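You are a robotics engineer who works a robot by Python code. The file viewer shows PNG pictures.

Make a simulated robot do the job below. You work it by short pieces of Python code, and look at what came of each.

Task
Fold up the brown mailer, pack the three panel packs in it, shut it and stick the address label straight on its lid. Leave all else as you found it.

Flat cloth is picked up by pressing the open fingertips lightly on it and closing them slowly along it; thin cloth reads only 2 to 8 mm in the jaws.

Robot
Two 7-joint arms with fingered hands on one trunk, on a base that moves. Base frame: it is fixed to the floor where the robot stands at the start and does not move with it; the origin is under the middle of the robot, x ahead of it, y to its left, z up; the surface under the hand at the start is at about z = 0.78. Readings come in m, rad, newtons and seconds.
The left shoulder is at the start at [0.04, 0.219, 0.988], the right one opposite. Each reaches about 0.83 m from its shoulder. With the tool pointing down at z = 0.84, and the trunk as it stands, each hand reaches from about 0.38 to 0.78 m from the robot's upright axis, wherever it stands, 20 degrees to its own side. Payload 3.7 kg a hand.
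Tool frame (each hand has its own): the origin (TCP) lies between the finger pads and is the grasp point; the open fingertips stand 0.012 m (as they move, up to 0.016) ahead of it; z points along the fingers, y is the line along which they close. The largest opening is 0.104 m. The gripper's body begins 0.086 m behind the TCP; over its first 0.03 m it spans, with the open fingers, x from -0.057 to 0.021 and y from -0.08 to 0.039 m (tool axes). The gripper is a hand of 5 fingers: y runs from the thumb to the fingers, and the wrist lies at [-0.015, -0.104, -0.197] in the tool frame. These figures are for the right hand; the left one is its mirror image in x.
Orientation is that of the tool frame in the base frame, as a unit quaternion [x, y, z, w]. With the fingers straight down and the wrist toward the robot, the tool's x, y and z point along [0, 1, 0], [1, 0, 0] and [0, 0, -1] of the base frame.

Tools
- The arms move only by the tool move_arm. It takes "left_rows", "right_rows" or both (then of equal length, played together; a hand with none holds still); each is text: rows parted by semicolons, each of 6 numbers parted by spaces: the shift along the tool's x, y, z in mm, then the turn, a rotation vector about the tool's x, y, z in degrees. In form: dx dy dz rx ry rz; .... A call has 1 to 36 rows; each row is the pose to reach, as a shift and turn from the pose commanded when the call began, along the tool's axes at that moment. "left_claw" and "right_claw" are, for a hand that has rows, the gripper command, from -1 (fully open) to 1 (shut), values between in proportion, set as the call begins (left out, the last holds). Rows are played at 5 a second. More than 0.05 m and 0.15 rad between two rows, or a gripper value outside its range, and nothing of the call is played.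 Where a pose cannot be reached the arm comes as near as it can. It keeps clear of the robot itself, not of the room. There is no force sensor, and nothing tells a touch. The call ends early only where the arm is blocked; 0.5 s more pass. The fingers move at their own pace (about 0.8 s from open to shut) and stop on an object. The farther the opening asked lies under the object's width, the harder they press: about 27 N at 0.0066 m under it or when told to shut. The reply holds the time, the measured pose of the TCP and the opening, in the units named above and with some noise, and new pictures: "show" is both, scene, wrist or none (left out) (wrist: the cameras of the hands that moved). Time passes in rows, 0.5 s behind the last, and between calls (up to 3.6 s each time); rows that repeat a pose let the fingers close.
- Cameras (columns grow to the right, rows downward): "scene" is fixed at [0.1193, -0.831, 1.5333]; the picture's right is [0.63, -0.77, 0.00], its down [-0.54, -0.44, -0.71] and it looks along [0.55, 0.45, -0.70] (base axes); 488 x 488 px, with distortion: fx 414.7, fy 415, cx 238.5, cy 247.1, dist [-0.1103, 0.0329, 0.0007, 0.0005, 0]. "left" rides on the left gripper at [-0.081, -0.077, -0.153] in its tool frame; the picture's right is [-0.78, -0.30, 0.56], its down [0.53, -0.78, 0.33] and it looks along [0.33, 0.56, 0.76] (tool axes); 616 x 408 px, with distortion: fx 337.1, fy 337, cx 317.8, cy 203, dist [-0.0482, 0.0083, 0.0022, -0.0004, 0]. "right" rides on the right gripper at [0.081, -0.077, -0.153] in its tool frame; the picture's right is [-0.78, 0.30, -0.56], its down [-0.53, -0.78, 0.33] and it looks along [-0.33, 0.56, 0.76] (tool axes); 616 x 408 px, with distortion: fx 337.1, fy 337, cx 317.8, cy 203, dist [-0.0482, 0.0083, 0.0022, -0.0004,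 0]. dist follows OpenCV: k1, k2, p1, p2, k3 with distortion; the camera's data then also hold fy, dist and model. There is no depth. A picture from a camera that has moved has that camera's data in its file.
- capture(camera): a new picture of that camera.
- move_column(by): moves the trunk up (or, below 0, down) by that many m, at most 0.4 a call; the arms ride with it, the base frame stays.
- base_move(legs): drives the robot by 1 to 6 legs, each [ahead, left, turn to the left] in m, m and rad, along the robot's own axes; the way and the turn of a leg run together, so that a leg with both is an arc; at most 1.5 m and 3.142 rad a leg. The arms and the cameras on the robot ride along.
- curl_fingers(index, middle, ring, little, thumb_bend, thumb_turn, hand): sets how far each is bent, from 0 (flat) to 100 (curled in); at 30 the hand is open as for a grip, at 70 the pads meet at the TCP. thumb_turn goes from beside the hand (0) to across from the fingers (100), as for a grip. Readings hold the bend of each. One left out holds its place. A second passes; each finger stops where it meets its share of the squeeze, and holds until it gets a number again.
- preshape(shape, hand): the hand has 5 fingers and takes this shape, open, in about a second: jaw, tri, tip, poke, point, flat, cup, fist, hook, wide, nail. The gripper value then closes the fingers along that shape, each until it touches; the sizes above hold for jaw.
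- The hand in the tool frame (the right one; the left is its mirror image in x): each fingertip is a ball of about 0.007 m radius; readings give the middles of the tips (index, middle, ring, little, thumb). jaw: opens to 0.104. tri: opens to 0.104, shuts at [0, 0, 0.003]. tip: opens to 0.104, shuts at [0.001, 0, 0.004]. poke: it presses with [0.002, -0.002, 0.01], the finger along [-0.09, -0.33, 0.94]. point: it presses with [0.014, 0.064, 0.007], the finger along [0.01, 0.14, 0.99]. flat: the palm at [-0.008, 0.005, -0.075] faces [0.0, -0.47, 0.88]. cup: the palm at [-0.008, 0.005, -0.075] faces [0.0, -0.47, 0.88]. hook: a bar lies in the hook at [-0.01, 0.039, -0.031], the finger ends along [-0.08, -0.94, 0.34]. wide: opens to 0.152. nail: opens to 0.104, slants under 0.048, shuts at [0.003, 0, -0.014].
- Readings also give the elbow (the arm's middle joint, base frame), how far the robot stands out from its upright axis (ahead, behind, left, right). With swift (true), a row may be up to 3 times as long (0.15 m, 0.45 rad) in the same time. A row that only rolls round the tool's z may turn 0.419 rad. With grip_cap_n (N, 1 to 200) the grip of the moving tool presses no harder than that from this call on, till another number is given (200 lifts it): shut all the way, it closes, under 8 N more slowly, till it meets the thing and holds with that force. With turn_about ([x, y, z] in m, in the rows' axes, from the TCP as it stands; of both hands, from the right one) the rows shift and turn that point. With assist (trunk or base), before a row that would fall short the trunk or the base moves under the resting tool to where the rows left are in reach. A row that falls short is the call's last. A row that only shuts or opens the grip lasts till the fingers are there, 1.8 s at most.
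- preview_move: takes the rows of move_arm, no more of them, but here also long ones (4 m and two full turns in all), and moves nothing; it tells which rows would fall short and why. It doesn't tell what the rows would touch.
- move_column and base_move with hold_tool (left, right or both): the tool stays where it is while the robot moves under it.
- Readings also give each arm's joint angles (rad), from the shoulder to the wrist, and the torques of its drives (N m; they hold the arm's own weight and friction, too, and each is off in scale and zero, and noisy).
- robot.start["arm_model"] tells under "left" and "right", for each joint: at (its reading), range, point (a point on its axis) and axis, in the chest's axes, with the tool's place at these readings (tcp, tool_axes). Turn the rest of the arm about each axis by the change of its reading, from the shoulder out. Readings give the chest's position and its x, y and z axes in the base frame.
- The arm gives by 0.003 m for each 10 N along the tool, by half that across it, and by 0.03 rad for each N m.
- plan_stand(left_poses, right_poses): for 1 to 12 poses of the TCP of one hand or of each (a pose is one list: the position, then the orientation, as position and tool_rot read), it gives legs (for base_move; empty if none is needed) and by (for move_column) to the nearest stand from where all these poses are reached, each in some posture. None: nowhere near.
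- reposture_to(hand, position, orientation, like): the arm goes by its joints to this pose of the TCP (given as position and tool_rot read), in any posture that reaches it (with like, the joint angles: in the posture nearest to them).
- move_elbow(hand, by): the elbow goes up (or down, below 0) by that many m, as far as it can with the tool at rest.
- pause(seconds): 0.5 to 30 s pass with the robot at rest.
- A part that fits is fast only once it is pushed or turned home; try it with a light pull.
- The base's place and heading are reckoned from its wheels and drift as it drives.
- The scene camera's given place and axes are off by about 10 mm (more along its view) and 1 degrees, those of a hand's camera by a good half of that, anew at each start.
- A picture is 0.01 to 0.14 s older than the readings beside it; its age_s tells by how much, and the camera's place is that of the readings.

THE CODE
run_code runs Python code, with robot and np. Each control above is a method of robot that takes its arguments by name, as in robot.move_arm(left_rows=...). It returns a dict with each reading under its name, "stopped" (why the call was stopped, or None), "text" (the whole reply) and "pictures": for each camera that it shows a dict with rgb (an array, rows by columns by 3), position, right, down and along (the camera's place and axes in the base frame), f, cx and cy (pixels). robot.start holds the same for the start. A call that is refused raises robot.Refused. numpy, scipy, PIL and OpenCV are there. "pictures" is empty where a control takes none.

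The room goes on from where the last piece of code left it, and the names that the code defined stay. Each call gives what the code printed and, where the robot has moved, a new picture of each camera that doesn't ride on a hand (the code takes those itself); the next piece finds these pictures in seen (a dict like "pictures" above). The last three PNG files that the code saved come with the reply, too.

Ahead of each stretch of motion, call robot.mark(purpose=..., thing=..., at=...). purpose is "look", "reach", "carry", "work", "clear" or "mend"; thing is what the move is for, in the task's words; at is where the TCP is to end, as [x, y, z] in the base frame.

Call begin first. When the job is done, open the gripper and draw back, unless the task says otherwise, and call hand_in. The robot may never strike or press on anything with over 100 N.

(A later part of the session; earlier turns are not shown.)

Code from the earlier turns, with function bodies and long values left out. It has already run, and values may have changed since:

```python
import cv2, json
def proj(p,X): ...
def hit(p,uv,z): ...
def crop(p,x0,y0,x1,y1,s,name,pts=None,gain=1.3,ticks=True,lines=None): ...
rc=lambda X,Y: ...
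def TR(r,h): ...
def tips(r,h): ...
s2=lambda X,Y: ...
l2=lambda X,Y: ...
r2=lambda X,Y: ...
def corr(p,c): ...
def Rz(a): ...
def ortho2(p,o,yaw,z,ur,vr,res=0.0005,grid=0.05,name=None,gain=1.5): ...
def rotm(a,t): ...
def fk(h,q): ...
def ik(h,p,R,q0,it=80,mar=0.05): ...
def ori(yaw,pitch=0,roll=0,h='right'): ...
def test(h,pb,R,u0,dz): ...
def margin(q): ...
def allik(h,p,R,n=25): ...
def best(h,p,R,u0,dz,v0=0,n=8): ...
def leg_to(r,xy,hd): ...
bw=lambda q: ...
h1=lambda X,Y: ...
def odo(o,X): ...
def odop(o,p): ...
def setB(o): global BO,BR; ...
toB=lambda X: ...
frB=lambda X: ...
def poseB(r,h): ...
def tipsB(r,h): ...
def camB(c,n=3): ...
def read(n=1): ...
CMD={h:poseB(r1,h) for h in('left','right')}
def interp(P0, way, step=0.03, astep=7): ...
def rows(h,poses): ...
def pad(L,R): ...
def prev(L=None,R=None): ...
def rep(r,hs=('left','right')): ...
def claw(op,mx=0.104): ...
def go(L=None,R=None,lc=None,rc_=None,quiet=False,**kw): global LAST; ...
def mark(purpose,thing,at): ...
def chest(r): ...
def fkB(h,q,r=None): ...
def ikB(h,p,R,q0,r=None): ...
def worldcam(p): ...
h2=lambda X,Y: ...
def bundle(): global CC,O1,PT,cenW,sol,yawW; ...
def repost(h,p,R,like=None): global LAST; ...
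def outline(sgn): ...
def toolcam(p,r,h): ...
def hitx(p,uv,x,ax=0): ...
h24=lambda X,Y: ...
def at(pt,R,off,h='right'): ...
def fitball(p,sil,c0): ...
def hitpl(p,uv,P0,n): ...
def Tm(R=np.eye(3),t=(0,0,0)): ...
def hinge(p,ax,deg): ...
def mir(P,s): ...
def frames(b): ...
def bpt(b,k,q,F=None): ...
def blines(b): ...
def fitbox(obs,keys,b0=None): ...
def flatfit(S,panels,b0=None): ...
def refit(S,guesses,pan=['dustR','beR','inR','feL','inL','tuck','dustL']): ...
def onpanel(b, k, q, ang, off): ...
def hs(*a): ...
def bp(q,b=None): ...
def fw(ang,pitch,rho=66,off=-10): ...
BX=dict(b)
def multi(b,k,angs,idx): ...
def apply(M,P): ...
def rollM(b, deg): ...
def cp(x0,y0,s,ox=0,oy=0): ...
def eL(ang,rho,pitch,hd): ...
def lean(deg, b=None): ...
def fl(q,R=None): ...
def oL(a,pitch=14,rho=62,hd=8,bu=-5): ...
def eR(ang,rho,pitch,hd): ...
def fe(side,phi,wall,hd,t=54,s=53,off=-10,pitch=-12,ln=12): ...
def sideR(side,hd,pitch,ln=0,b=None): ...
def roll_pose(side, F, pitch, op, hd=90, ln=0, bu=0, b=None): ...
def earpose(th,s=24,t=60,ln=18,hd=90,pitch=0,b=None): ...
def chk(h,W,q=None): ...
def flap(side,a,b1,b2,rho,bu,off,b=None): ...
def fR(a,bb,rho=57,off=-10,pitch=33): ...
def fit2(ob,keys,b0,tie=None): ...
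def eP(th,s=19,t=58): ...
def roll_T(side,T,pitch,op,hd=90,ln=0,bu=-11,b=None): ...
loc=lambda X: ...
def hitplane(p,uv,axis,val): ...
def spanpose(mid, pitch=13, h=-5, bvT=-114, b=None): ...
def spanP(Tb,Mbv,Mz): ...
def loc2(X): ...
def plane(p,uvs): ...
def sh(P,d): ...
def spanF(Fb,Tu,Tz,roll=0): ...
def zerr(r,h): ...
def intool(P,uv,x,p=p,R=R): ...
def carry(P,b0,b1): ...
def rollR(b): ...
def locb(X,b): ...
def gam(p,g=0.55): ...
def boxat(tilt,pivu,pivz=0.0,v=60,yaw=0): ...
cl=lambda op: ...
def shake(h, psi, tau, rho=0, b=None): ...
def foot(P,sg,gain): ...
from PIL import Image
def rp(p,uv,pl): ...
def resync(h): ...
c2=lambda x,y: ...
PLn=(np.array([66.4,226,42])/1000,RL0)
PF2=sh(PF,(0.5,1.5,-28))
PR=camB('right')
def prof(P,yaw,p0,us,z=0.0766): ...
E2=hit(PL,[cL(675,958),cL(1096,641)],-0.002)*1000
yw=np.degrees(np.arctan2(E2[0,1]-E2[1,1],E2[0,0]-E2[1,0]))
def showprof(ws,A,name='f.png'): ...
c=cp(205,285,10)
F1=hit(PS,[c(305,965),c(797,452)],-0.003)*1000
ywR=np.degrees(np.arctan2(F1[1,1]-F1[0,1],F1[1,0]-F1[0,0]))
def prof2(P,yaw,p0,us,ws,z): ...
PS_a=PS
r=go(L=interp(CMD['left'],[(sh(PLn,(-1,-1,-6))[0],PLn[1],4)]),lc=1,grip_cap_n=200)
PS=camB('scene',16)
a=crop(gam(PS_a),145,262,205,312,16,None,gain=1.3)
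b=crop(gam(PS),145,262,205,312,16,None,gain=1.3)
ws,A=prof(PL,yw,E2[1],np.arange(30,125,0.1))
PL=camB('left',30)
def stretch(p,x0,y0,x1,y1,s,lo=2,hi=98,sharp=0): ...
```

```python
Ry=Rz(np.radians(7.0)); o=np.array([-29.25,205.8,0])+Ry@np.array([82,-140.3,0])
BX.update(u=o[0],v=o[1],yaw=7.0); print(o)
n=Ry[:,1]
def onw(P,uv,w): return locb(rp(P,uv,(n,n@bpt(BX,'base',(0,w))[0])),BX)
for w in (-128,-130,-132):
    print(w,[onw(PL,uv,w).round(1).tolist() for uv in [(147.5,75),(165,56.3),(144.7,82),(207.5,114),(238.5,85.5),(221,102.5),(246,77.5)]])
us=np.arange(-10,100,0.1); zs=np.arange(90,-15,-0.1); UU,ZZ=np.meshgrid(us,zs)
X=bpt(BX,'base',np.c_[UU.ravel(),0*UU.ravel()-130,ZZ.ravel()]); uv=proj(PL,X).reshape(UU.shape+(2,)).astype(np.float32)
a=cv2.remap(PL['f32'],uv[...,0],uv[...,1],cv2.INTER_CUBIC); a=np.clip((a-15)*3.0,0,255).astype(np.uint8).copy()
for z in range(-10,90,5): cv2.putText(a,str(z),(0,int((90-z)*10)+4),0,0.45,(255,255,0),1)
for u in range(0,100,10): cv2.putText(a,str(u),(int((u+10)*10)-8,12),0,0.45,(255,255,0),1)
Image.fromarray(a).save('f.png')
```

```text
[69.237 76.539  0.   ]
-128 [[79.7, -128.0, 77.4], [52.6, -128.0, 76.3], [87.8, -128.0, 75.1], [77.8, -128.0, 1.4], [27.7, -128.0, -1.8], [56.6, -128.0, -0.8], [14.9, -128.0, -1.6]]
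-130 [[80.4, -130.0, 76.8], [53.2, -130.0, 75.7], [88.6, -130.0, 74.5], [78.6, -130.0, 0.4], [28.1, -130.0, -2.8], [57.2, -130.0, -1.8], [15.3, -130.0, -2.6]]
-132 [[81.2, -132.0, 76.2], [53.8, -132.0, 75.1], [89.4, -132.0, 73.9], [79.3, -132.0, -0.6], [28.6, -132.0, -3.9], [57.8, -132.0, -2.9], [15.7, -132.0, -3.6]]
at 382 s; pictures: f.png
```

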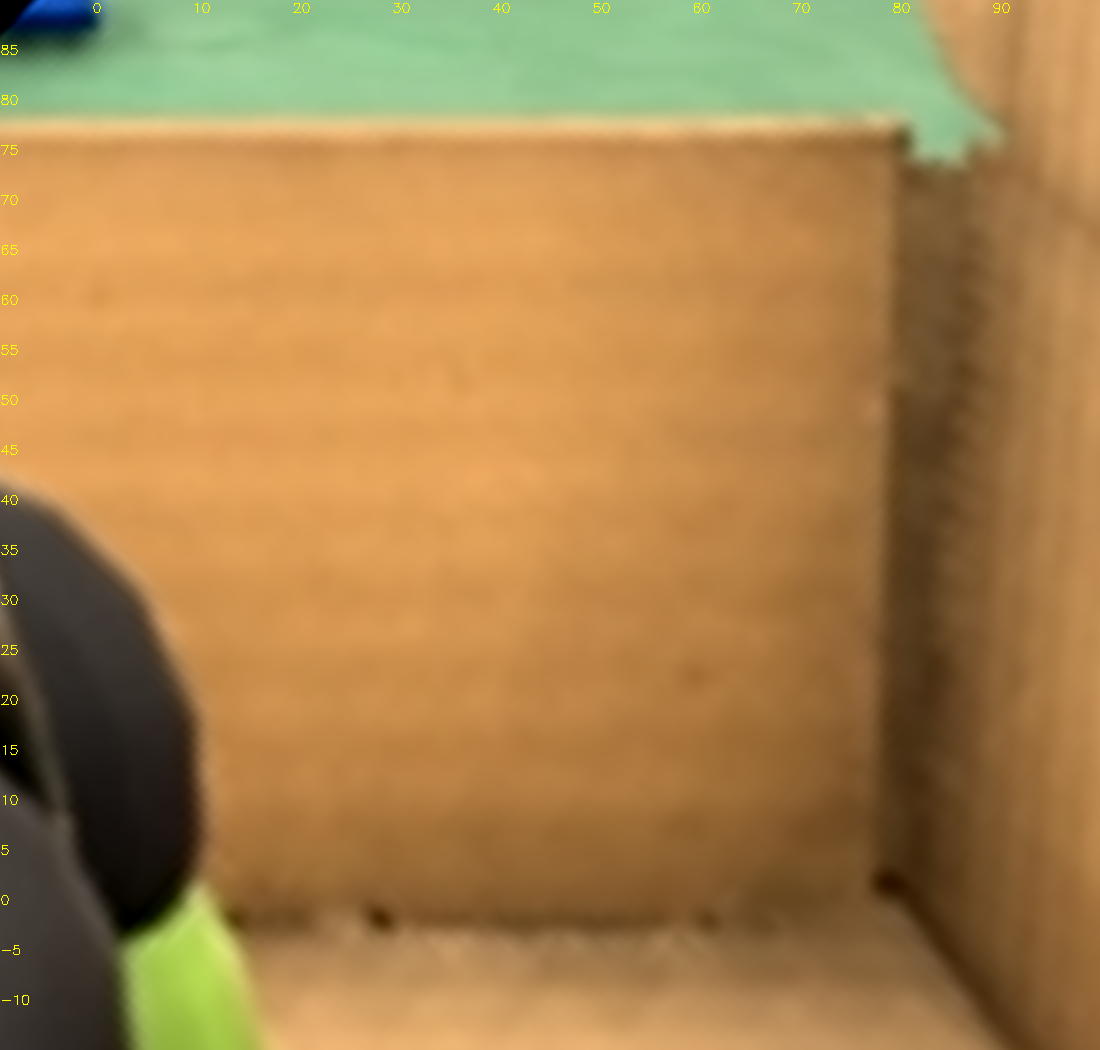

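```python
PF3=sh(PF2,(0,0,24))
mark('work','left side wall of the mailer',PF3[0])
r=go(R=interp(CMD['right'],[(PF3[0],PF3[1],3)]),L=interp(CMD['left'],[(sh(PLn,(0,0,-3))[0],PLn[1],3)]))
PS_b=camB('scene',16); PL_b=camB('left',10); PR_b=camB('right',6)
r=robot.curl_fingers(index=53,middle=53,ring=53,little=55,hand='left');LAST=r
print(r['left_bend'],r['stopped']); print(tipsB(r,'left')*1000); print(zerr(r,'left'),zerr(r,'right'))
PL=camB('left',10);PR=camB('right',6);PS=camB('scene',16)
a=crop(gam(PS_b),145,262,205,312,16,None,gain=1.3);b=crop(gam(PS),145,262,205,312,16,None,gain=1.3)
Image.fromarray(hs(a,b)).save('s.png')
a=crop(gam(PR_b),260,280,400,400,6,None,gain=1.1);b=crop(gam(PR),260,280,400,400,6,None,gain=1.1)
Image.fromarray(hs(a,b)).save('r.png')
crop(gam(PL),200,20,520,260,4,'l.png',gain=1.0)
```

```text
left p [ 66.5 226.3  39.8] err [0.1 0.3 0.8] [-0.2 -0.2 -0.4] open 0.0127 q [ 1.43  0.42 -1.36  0.56  2.06 -1.45 -1.48] elb [-212.  358.  248.]
   tips [[60.8, 205.4, 36.8], [77.6, 206.4, 36.9], [94.1, 208.2, 40.8], [108.1, 205.1, 52.5], [66.8, 224.5, 37.7]] tq [18.   3.   2.   1.1  0.7  0.1 -0.1]
right p [  7.9 221.9  59.4] err [-1.4  0.1 -1.2] [-0.2  0.1  0.2] open 0.0 q [ 1.25 -0.06 -1.54  1.42  0.14 -1.18  1.62] elb [-212. -152.  189.]
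   tips [[-21.4, 209.5, 107.1], [-20.7, 197.7, 97.0], [-21.3, 179.2, 102.9], [-21.2, 166.4, 105.5], [11.7, 237.3, 88.9]] tq [15.9 -3.   6.   1.5 -1.   0.3  0.1]
[53.0, 53.0, 53.0, 55.0, 75.0, 100.0] None
[[ 59.357 197.003  37.63 ]
 [ 76.749 195.913  38.15 ]
 [ 93.941 196.495  40.507]
 [107.595 197.538  51.837]
 [ 65.738 226.362  37.049]]
[-0.369  0.525 -0.254] [-1.752  0.233 -1.036]
at 384 s; pictures: scene, s.png, r.png, l.png
```

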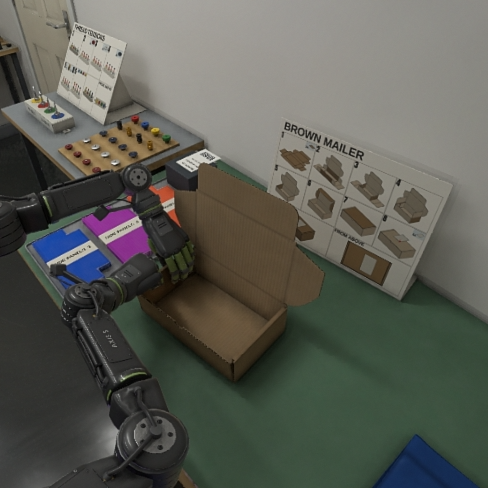

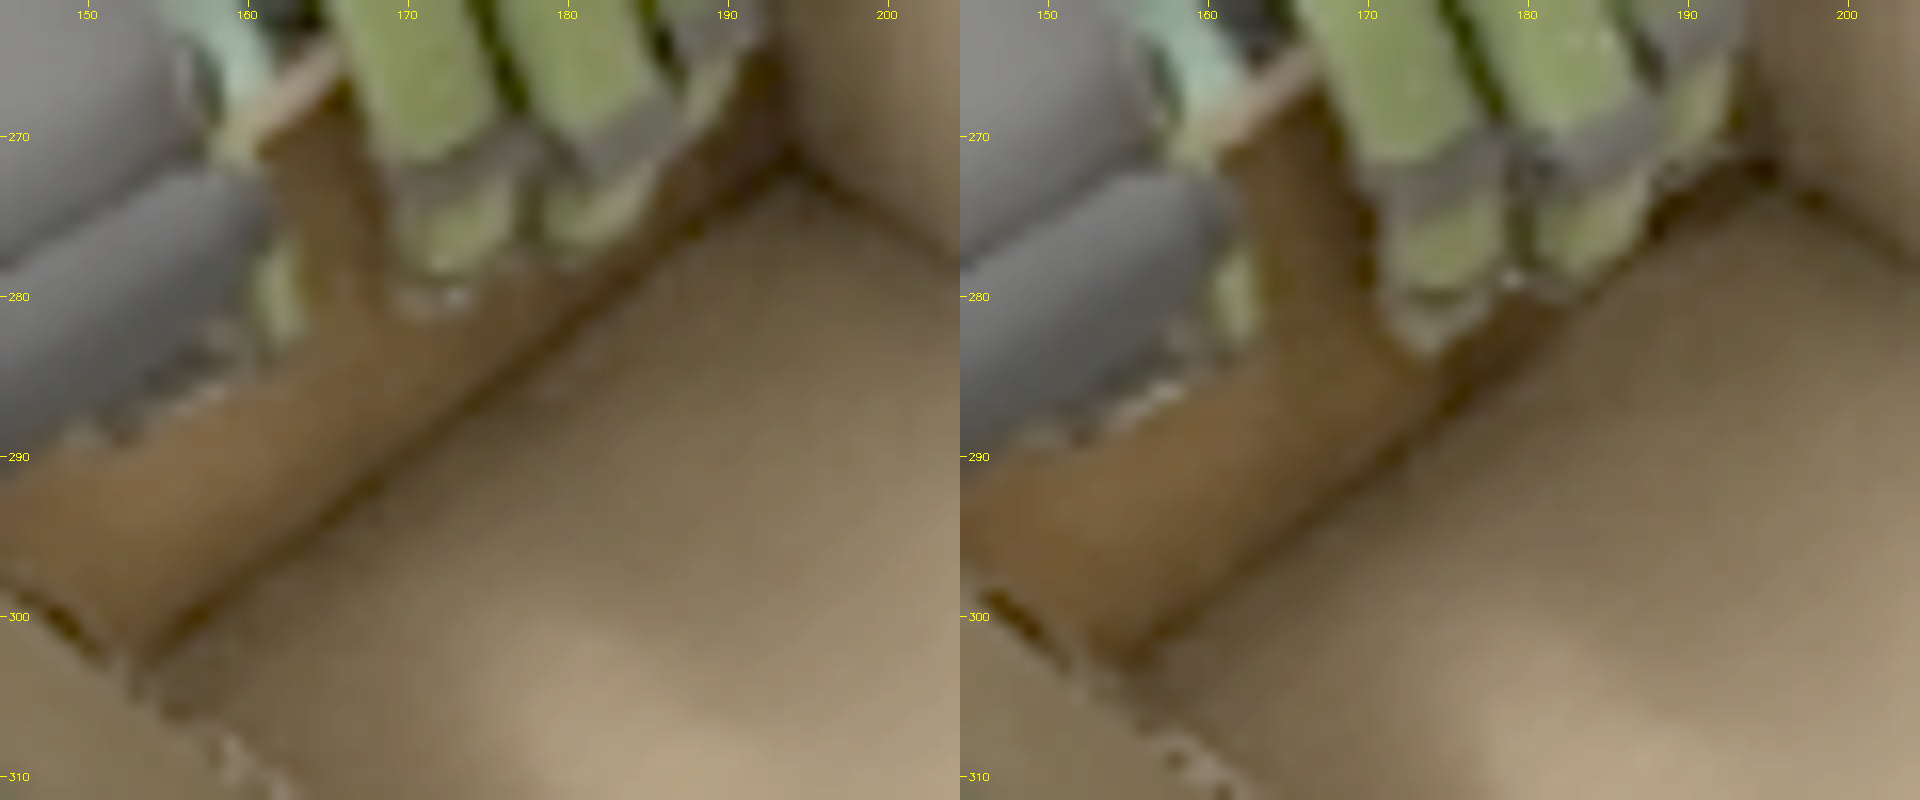

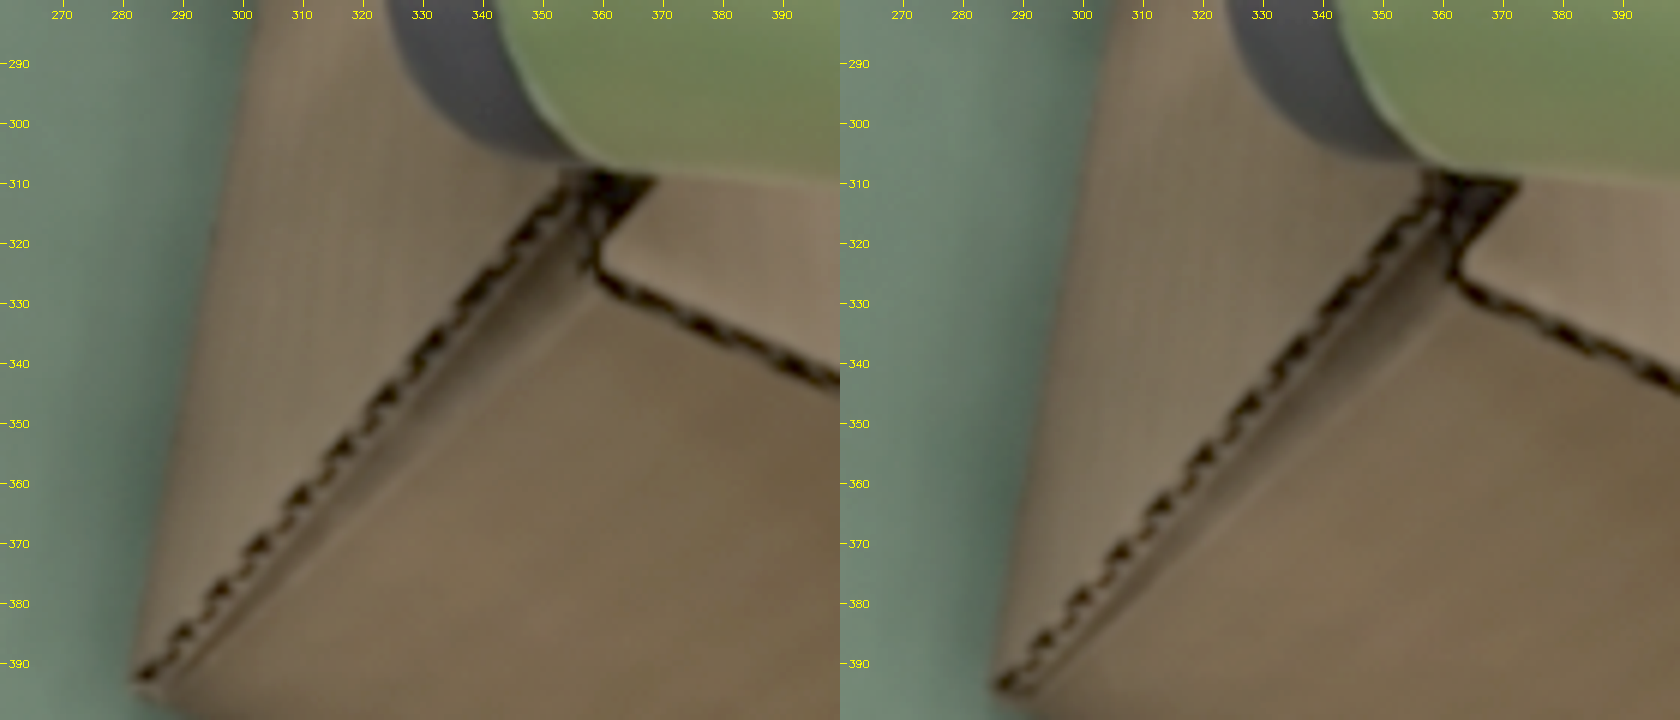

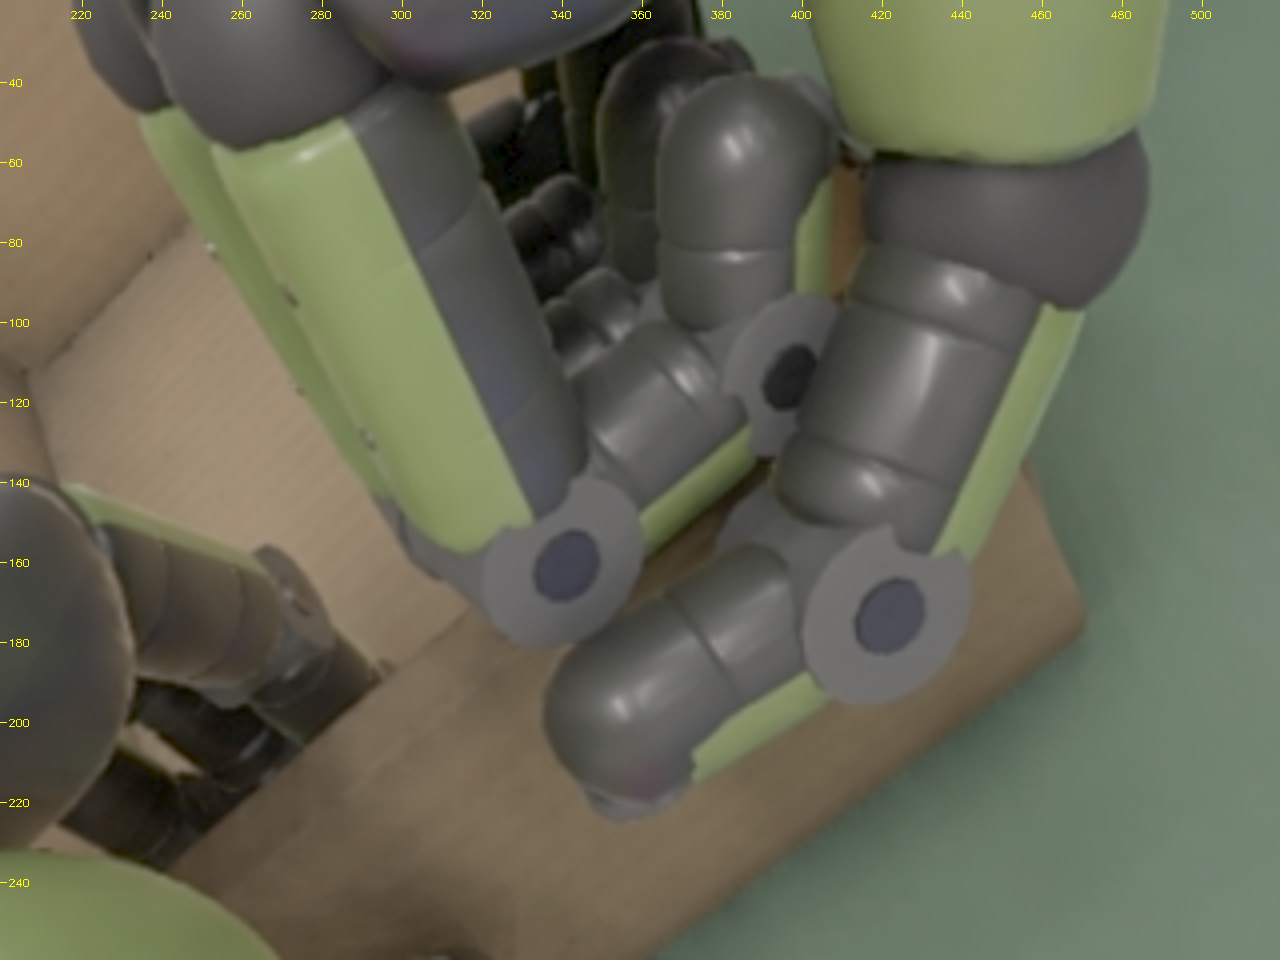

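```python
PF4=sh(PF3,(-22,-12,30))
mark('clear','left side wall of the mailer',PF4[0])
r=go(R=interp(CMD['right'],[(sh(PF3,(-4,-1,16))[0],PF3[1],1),(PF4[0],PF4[1],1)]),L=[CMD['left']]*2,lc=cl(0.05))
print(r['left_bend'])
PL=camB('left',10);PR=camB('right',6);PS=camB('scene',16)
crop(gam(PS),110,230,230,330,9,'s.png',gain=1.2)
Image.fromarray(gam(PR)['rgb']).resize((1232,816),Image.LANCZOS).save('r.png')
Image.fromarray(gam(PL)['rgb']).resize((1232,816),Image.LANCZOS).save('l.png')
```

```text
left p [ 66.1 226.7  38.4] err [-0.3  0.7 -0.6] [-0.1 -0.3 -0.1] open 0.0492 q [ 1.42  0.42 -1.37  0.56  2.05 -1.45 -1.49] elb [-213.  360.  249.]
   tips [[60.1, 194.7, 35.3], [76.9, 194.6, 36.5], [93.4, 195.1, 40.0], [107.9, 193.5, 51.8], [66.0, 259.5, 34.4]] tq [18.3  1.3  2.4  1.6  1.1  0.  -0.1]
right p [ -9.7 206.9  90.5] err [ 1.3 -0.3 -0.1] [-0.1 -0.2  0.1] open 0.0 q [ 1.28  0.   -1.51  1.58  0.18 -1.29  1.61] elb [-209. -169.  199.]
   tips [[-39.3, 194.4, 137.9], [-37.9, 180.4, 134.8], [-39.3, 164.1, 133.7], [-39.2, 151.4, 136.2], [-6.1, 222.2, 120.0]] tq [15.  -2.6  6.3  1.6 -0.9  0.2 -0. ]
[51.0, 51.0, 51.0, 51.0, 53.0, 100.0]
at 385 s; pictures: scene, s.png, r.png, l.png
```

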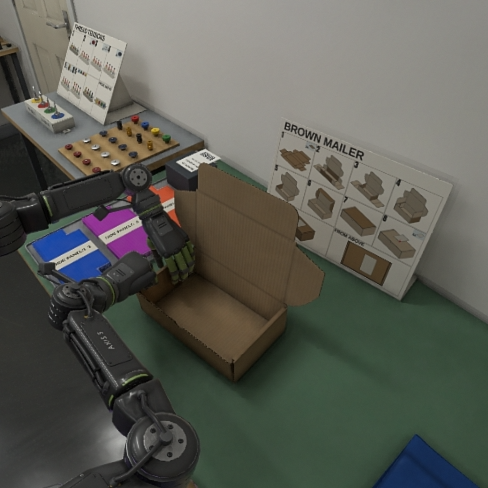

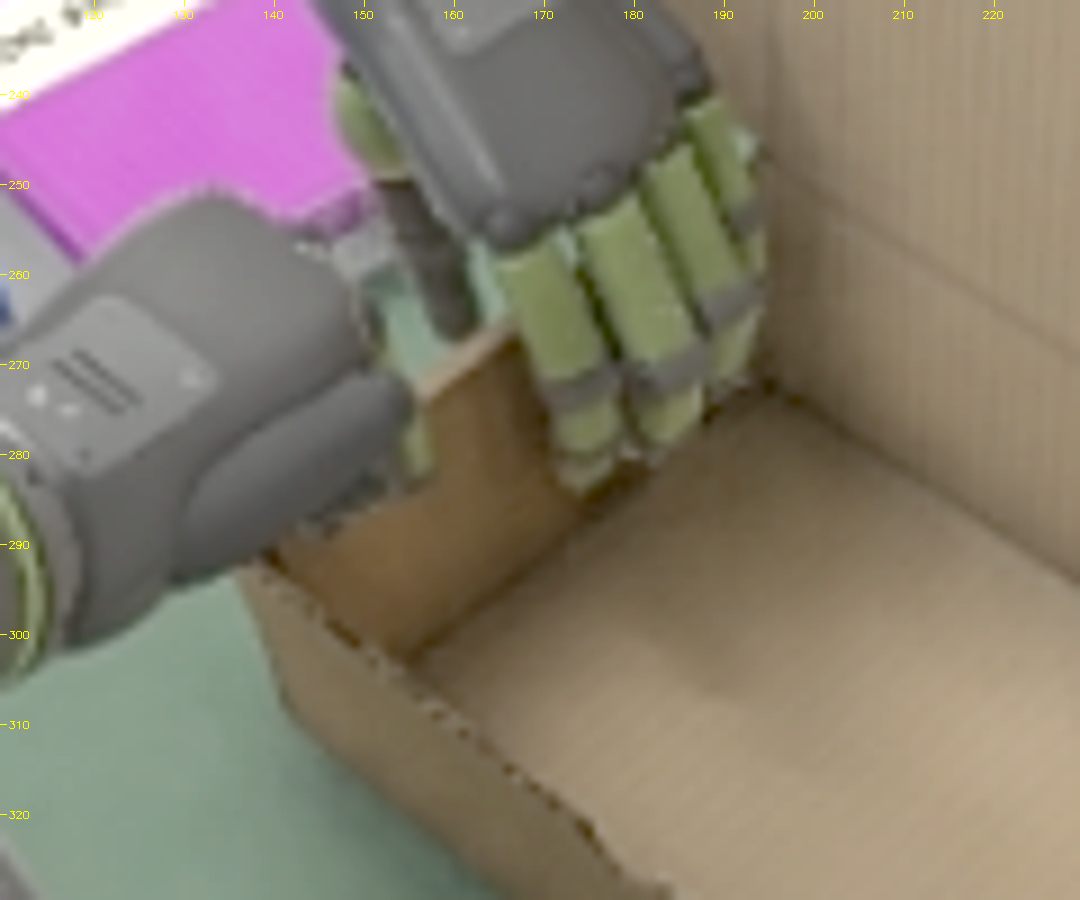

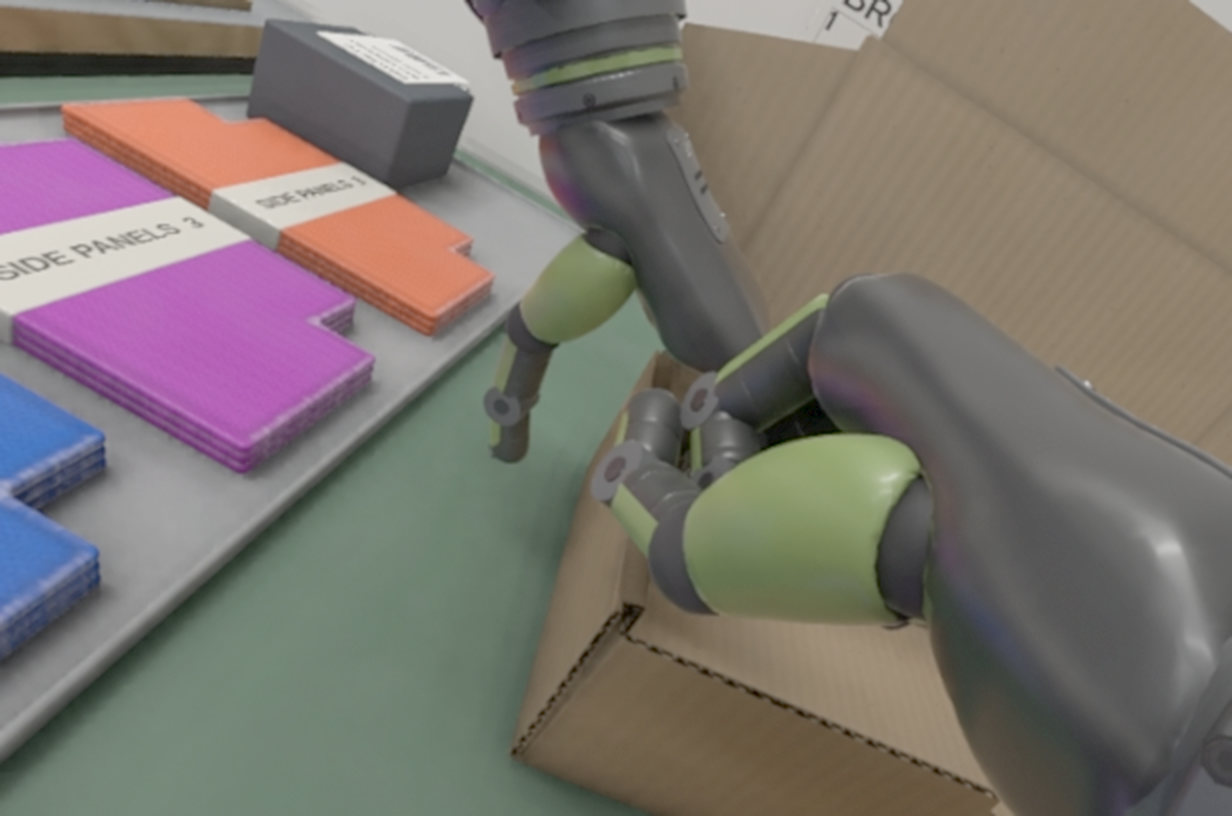

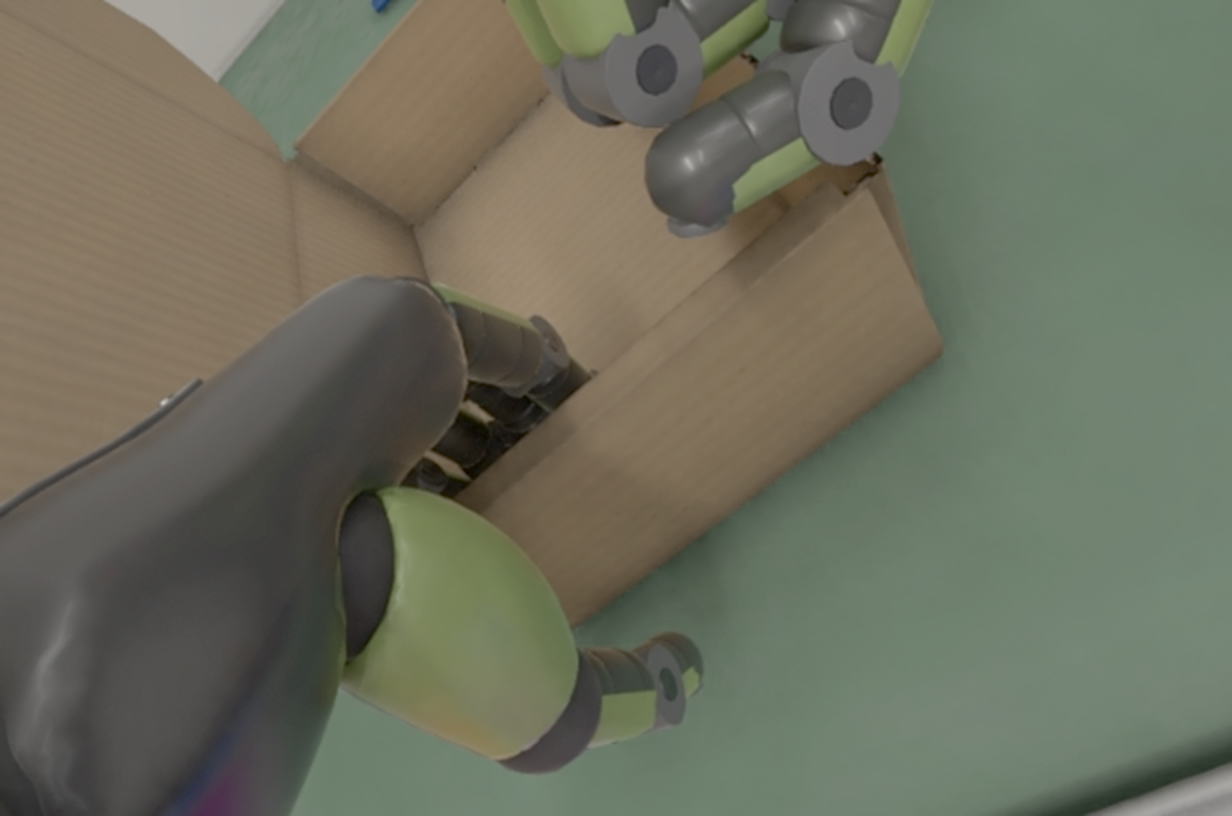

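```python
PS=camB('scene',10)
crop(gam(PS),15,170,215,300,8,'s.png',gain=1.0)
Lw=[(np.array([66,226,112])/1000,CMD['left'][1]),(np.array([10,310,135])/1000,ori(-52,0,0,'left')),(np.array([-60,425,110])/1000,ori(-8,0,0,'left')),(np.array([-72,450,72])/1000,ori(0,0,0,'left'))]
Lr=interp(CMD['left'],Lw,0.04,8)
Rw=[(np.array([-45,130,125])/1000,ori(6,27,10)),(np.array([-50,-60,135])/1000,ori(3,25,3)),(np.array([-30,-200,125])/1000,ori(0,25,0))]
Rr=interp(CMD['right'],Rw,0.04,8)
print(len(Lr),len(Rr)); prev(Lr,Rr); chk('left',Lr); chk('right',Rr)
```

```text
15 12
every row is in reach
left fingertips at the last pose, as now bent (base frame): [[0.458, -0.042, 0.852], [0.46, -0.025, 0.853], [0.462, -0.009, 0.856], [0.466, 0.005, 0.868], [0.394, -0.027, 0.853]]
right fingertips at the last pose, as now bent (base frame): [[0.351, -0.673, 0.958], [0.347, -0.688, 0.958], [0.341, -0.702, 0.96], [0.337, -0.714, 0.965], [0.39, -0.663, 0.934]]
[ 66. 226.  76.] [ 1.48  0.43 -1.37  0.6   2.06 -1.48 -1.42] e 0.0001 m 0.52 elb [-211.  368.  265.]
[ 66. 226. 112.] [ 1.54  0.43 -1.36  0.6   2.06 -1.53 -1.38] e 0.0001 m 0.48 elb [-210.  368.  283.]
[ 55. 243. 117.] [ 1.53  0.58 -1.37  0.85  2.04 -1.42 -1.18] e 0.0001 m 0.59 elb [-231.  412.  281.]
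[ 44. 260. 121.] [ 1.53  0.7  -1.38  1.04  2.01 -1.32 -1.01] e 0.0000 m 0.68 elb [-251.  444.  282.]
[ 32. 276. 126.] [ 1.54  0.81 -1.4   1.18  1.97 -1.25 -0.84] e 0.0000 m 0.76 elb [-272.  470.  284.]
[ 21. 293. 130.] [ 1.56  0.9  -1.42  1.31  1.92 -1.18 -0.68] e 0.0000 m 0.83 elb [-293.  491.  288.]
[ 10. 310. 135.] [ 1.58  0.98 -1.44  1.42  1.85 -1.13 -0.51] e 0.0000 m 0.87 elb [-313.  508.  292.]
[ -2. 329. 131.] [ 1.59  1.07 -1.47  1.52  1.79 -1.08 -0.36] e 0.0000 m 0.93 elb [-335.  524.  293.]
[-13. 348. 127.] [ 1.6   1.15 -1.49  1.6   1.71 -1.04 -0.21] e 0.0000 m 0.91 elb [-356.  536.  293.]
[-25. 368. 122.] [ 1.6   1.22 -1.51  1.68  1.63 -1.02 -0.06] e 0.0000 m 0.84 elb [-377.  547.  293.]
[-37. 387. 118.] [ 1.61  1.29 -1.52  1.74  1.54 -1.01  0.09] e 0.0000 m 0.77 elb [-397.  555.  292.]
[-48. 406. 114.] [ 1.61  1.35 -1.54  1.8   1.45 -1.01  0.23] e 0.0000 m 0.71 elb [-415.  561.  291.]
[-60. 425. 110.] [ 1.61  1.4  -1.55  1.85  1.37 -1.02  0.38] e 0.0000 m 0.66 elb [-432.  566.  291.]
[-66. 438.  91.] [ 1.57  1.43 -1.57  1.87  1.3  -0.98  0.46] e 0.0000 m 0.64 elb [-442.  568.  288.]
[-72. 450.  72.] [ 1.54  1.46 -1.6   1.88  1.23 -0.94  0.54] e 0.0000 m 0.63 elb [-450.  570.  285.]
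[-22. 181. 102.] [ 1.3   0.07 -1.5   1.7   0.2  -1.36  1.6 ] e 0.0000 m 0.47 elb [-206. -188.  205.]
[-34. 156. 114.] [ 1.31  0.14 -1.49  1.81  0.22 -1.43  1.58] e 0.0000 m 0.54 elb [-205. -209.  211.]
[-45. 130. 125.] [ 1.33  0.2  -1.47  1.92  0.25 -1.49  1.57] e 0.0000 m 0.52 elb [-206. -229.  218.]
[-46.  92. 127.] [ 1.34  0.31 -1.46  2.01  0.28 -1.51  1.55] e 0.0000 m 0.50 elb [-212. -261.  221.]
[-47.  54. 129.] [ 1.35  0.41 -1.45  2.08  0.3  -1.51  1.53] e 0.0000 m 0.43 elb [-221. -292.  226.]
[-48.  16. 131.] [ 1.35  0.52 -1.44  2.15  0.33 -1.51  1.51] e 0.0000 m 0.36 elb [-234. -324.  231.]
[-49. -22. 133.] [ 1.36  0.63 -1.43  2.21  0.36 -1.49  1.48] e 0.0000 m 0.31 elb [-251. -354.  236.]
[-50. -60. 135.] [ 1.36  0.74 -1.42  2.25  0.39 -1.45  1.45] e 0.0000 m 0.26 elb [-271. -383.  243.]
[-45. -95. 132.] [ 1.36  0.85 -1.42  2.26  0.4  -1.38  1.42] e 0.0000 m 0.25 elb [-294. -408.  246.]
[ -40. -130.  130.] [ 1.35  0.95 -1.42  2.26  0.41 -1.31  1.39] e 0.0000 m 0.25 elb [-318. -430.  250.]
[ -35. -165.  128.] [ 1.34  1.05 -1.42  2.25  0.42 -1.22  1.35] e 0.0000 m 0.27 elb [-343. -448.  254.]
[ -30. -200.  125.] [ 1.34  1.14 -1.42  2.22  0.44 -1.14  1.31] e 0.0000 m 0.29 elb [-366. -462.  259.]
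at 385 s; pictures: scene, s.png
```

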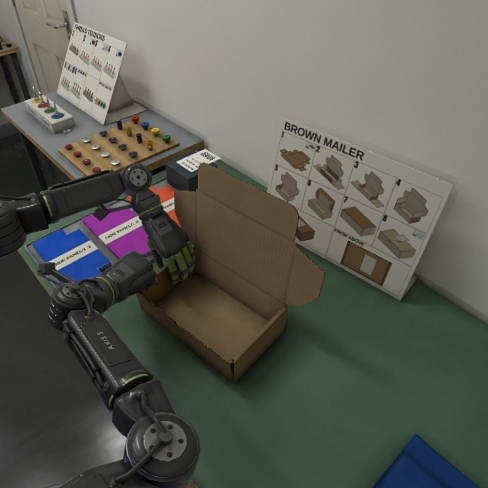

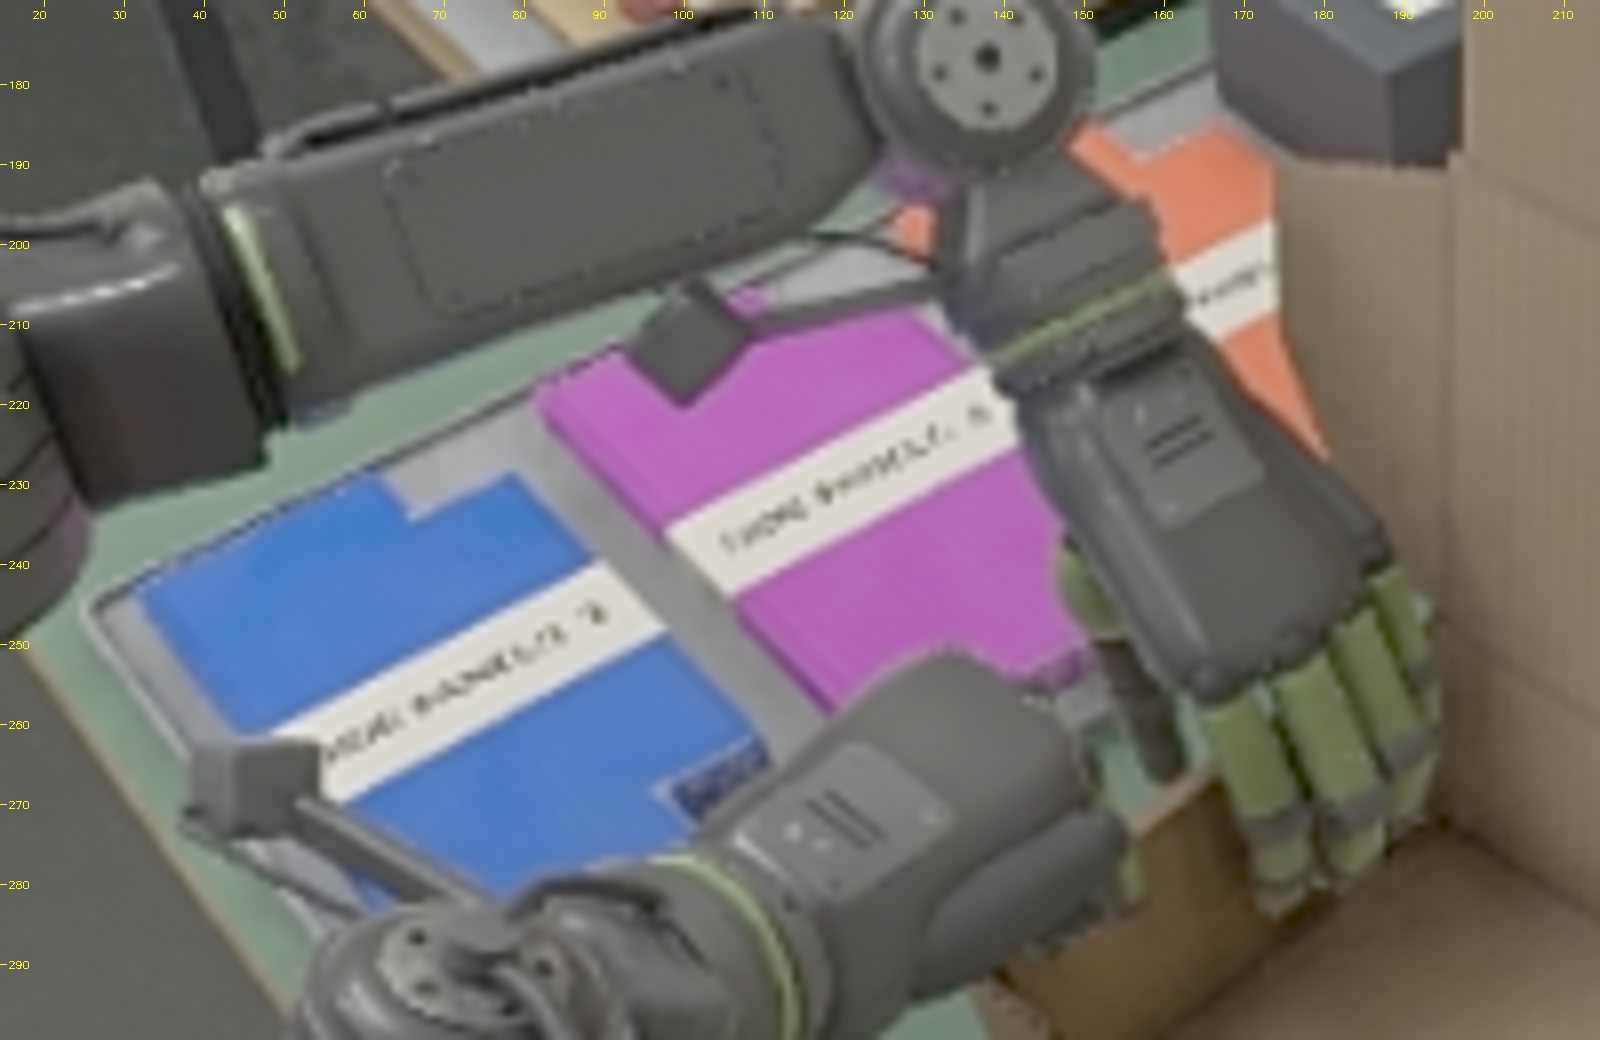

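```python
mark('reach','blue panel pack',np.array([-72,450,72])/1000)
r=go(L=Lr,R=Rr,lc=cl(0.130))
print(r['left_bend'],r['left_fingertips'])
PL=camB('left',6);PR=camB('right',6);PS=camB('scene',10)
crop(gam(PL),0,0,616,408,3,'l.png',gain=1.0)
crop(gam(PR),0,0,616,408,2,'r.png',gain=1.0)
crop(gam(PS),15,150,335,390,5,'s.png',gain=1.0)
```

```text
left p [-71.5 451.2  70.7] err [ 0.5  1.2 -1.3] [-0.2 -0.1 -0.3] open 0.1299 q [ 1.51  1.46 -1.57  1.86  1.25 -0.93  0.52] elb [-456.  566.  285.]
   tips [[0.2, 444.8, 75.9], [0.5, 461.7, 75.1], [2.3, 479.2, 78.2], [-2.3, 494.1, 99.7], [-144.5, 451.9, 77.0]] tq [ 8.1  1.1  4.7  0.4 -0.3  0.4 -0.1]
right p [ -29.1 -201.7  125.2] err [ 0.9 -1.7  0.2] [0.1 0.  0.2] open 0.0 q [ 1.32  1.13 -1.4   2.21  0.44 -1.14  1.3 ] elb [-365. -465.  254.]
   tips [[-58.3, -197.5, 174.3], [-59.9, -211.9, 174.3], [-64.7, -227.3, 176.8], [-67.1, -238.9, 182.0], [-21.1, -181.7, 150.7]] tq [10.6  1.8  6.   0.4 -1.   0.4  0.1]
[23.0, 23.0, 21.0, 13.0, 0.0, 100.0] [[-0.0061, 0.0717, -0.005], [0.0108, 0.072, -0.0043], [0.0283, 0.0737, -0.0074], [0.0431, 0.069, -0.029], [0.0003, -0.073, -0.0064]]
at 389 s; pictures: scene, l.png, r.png, s.png
```

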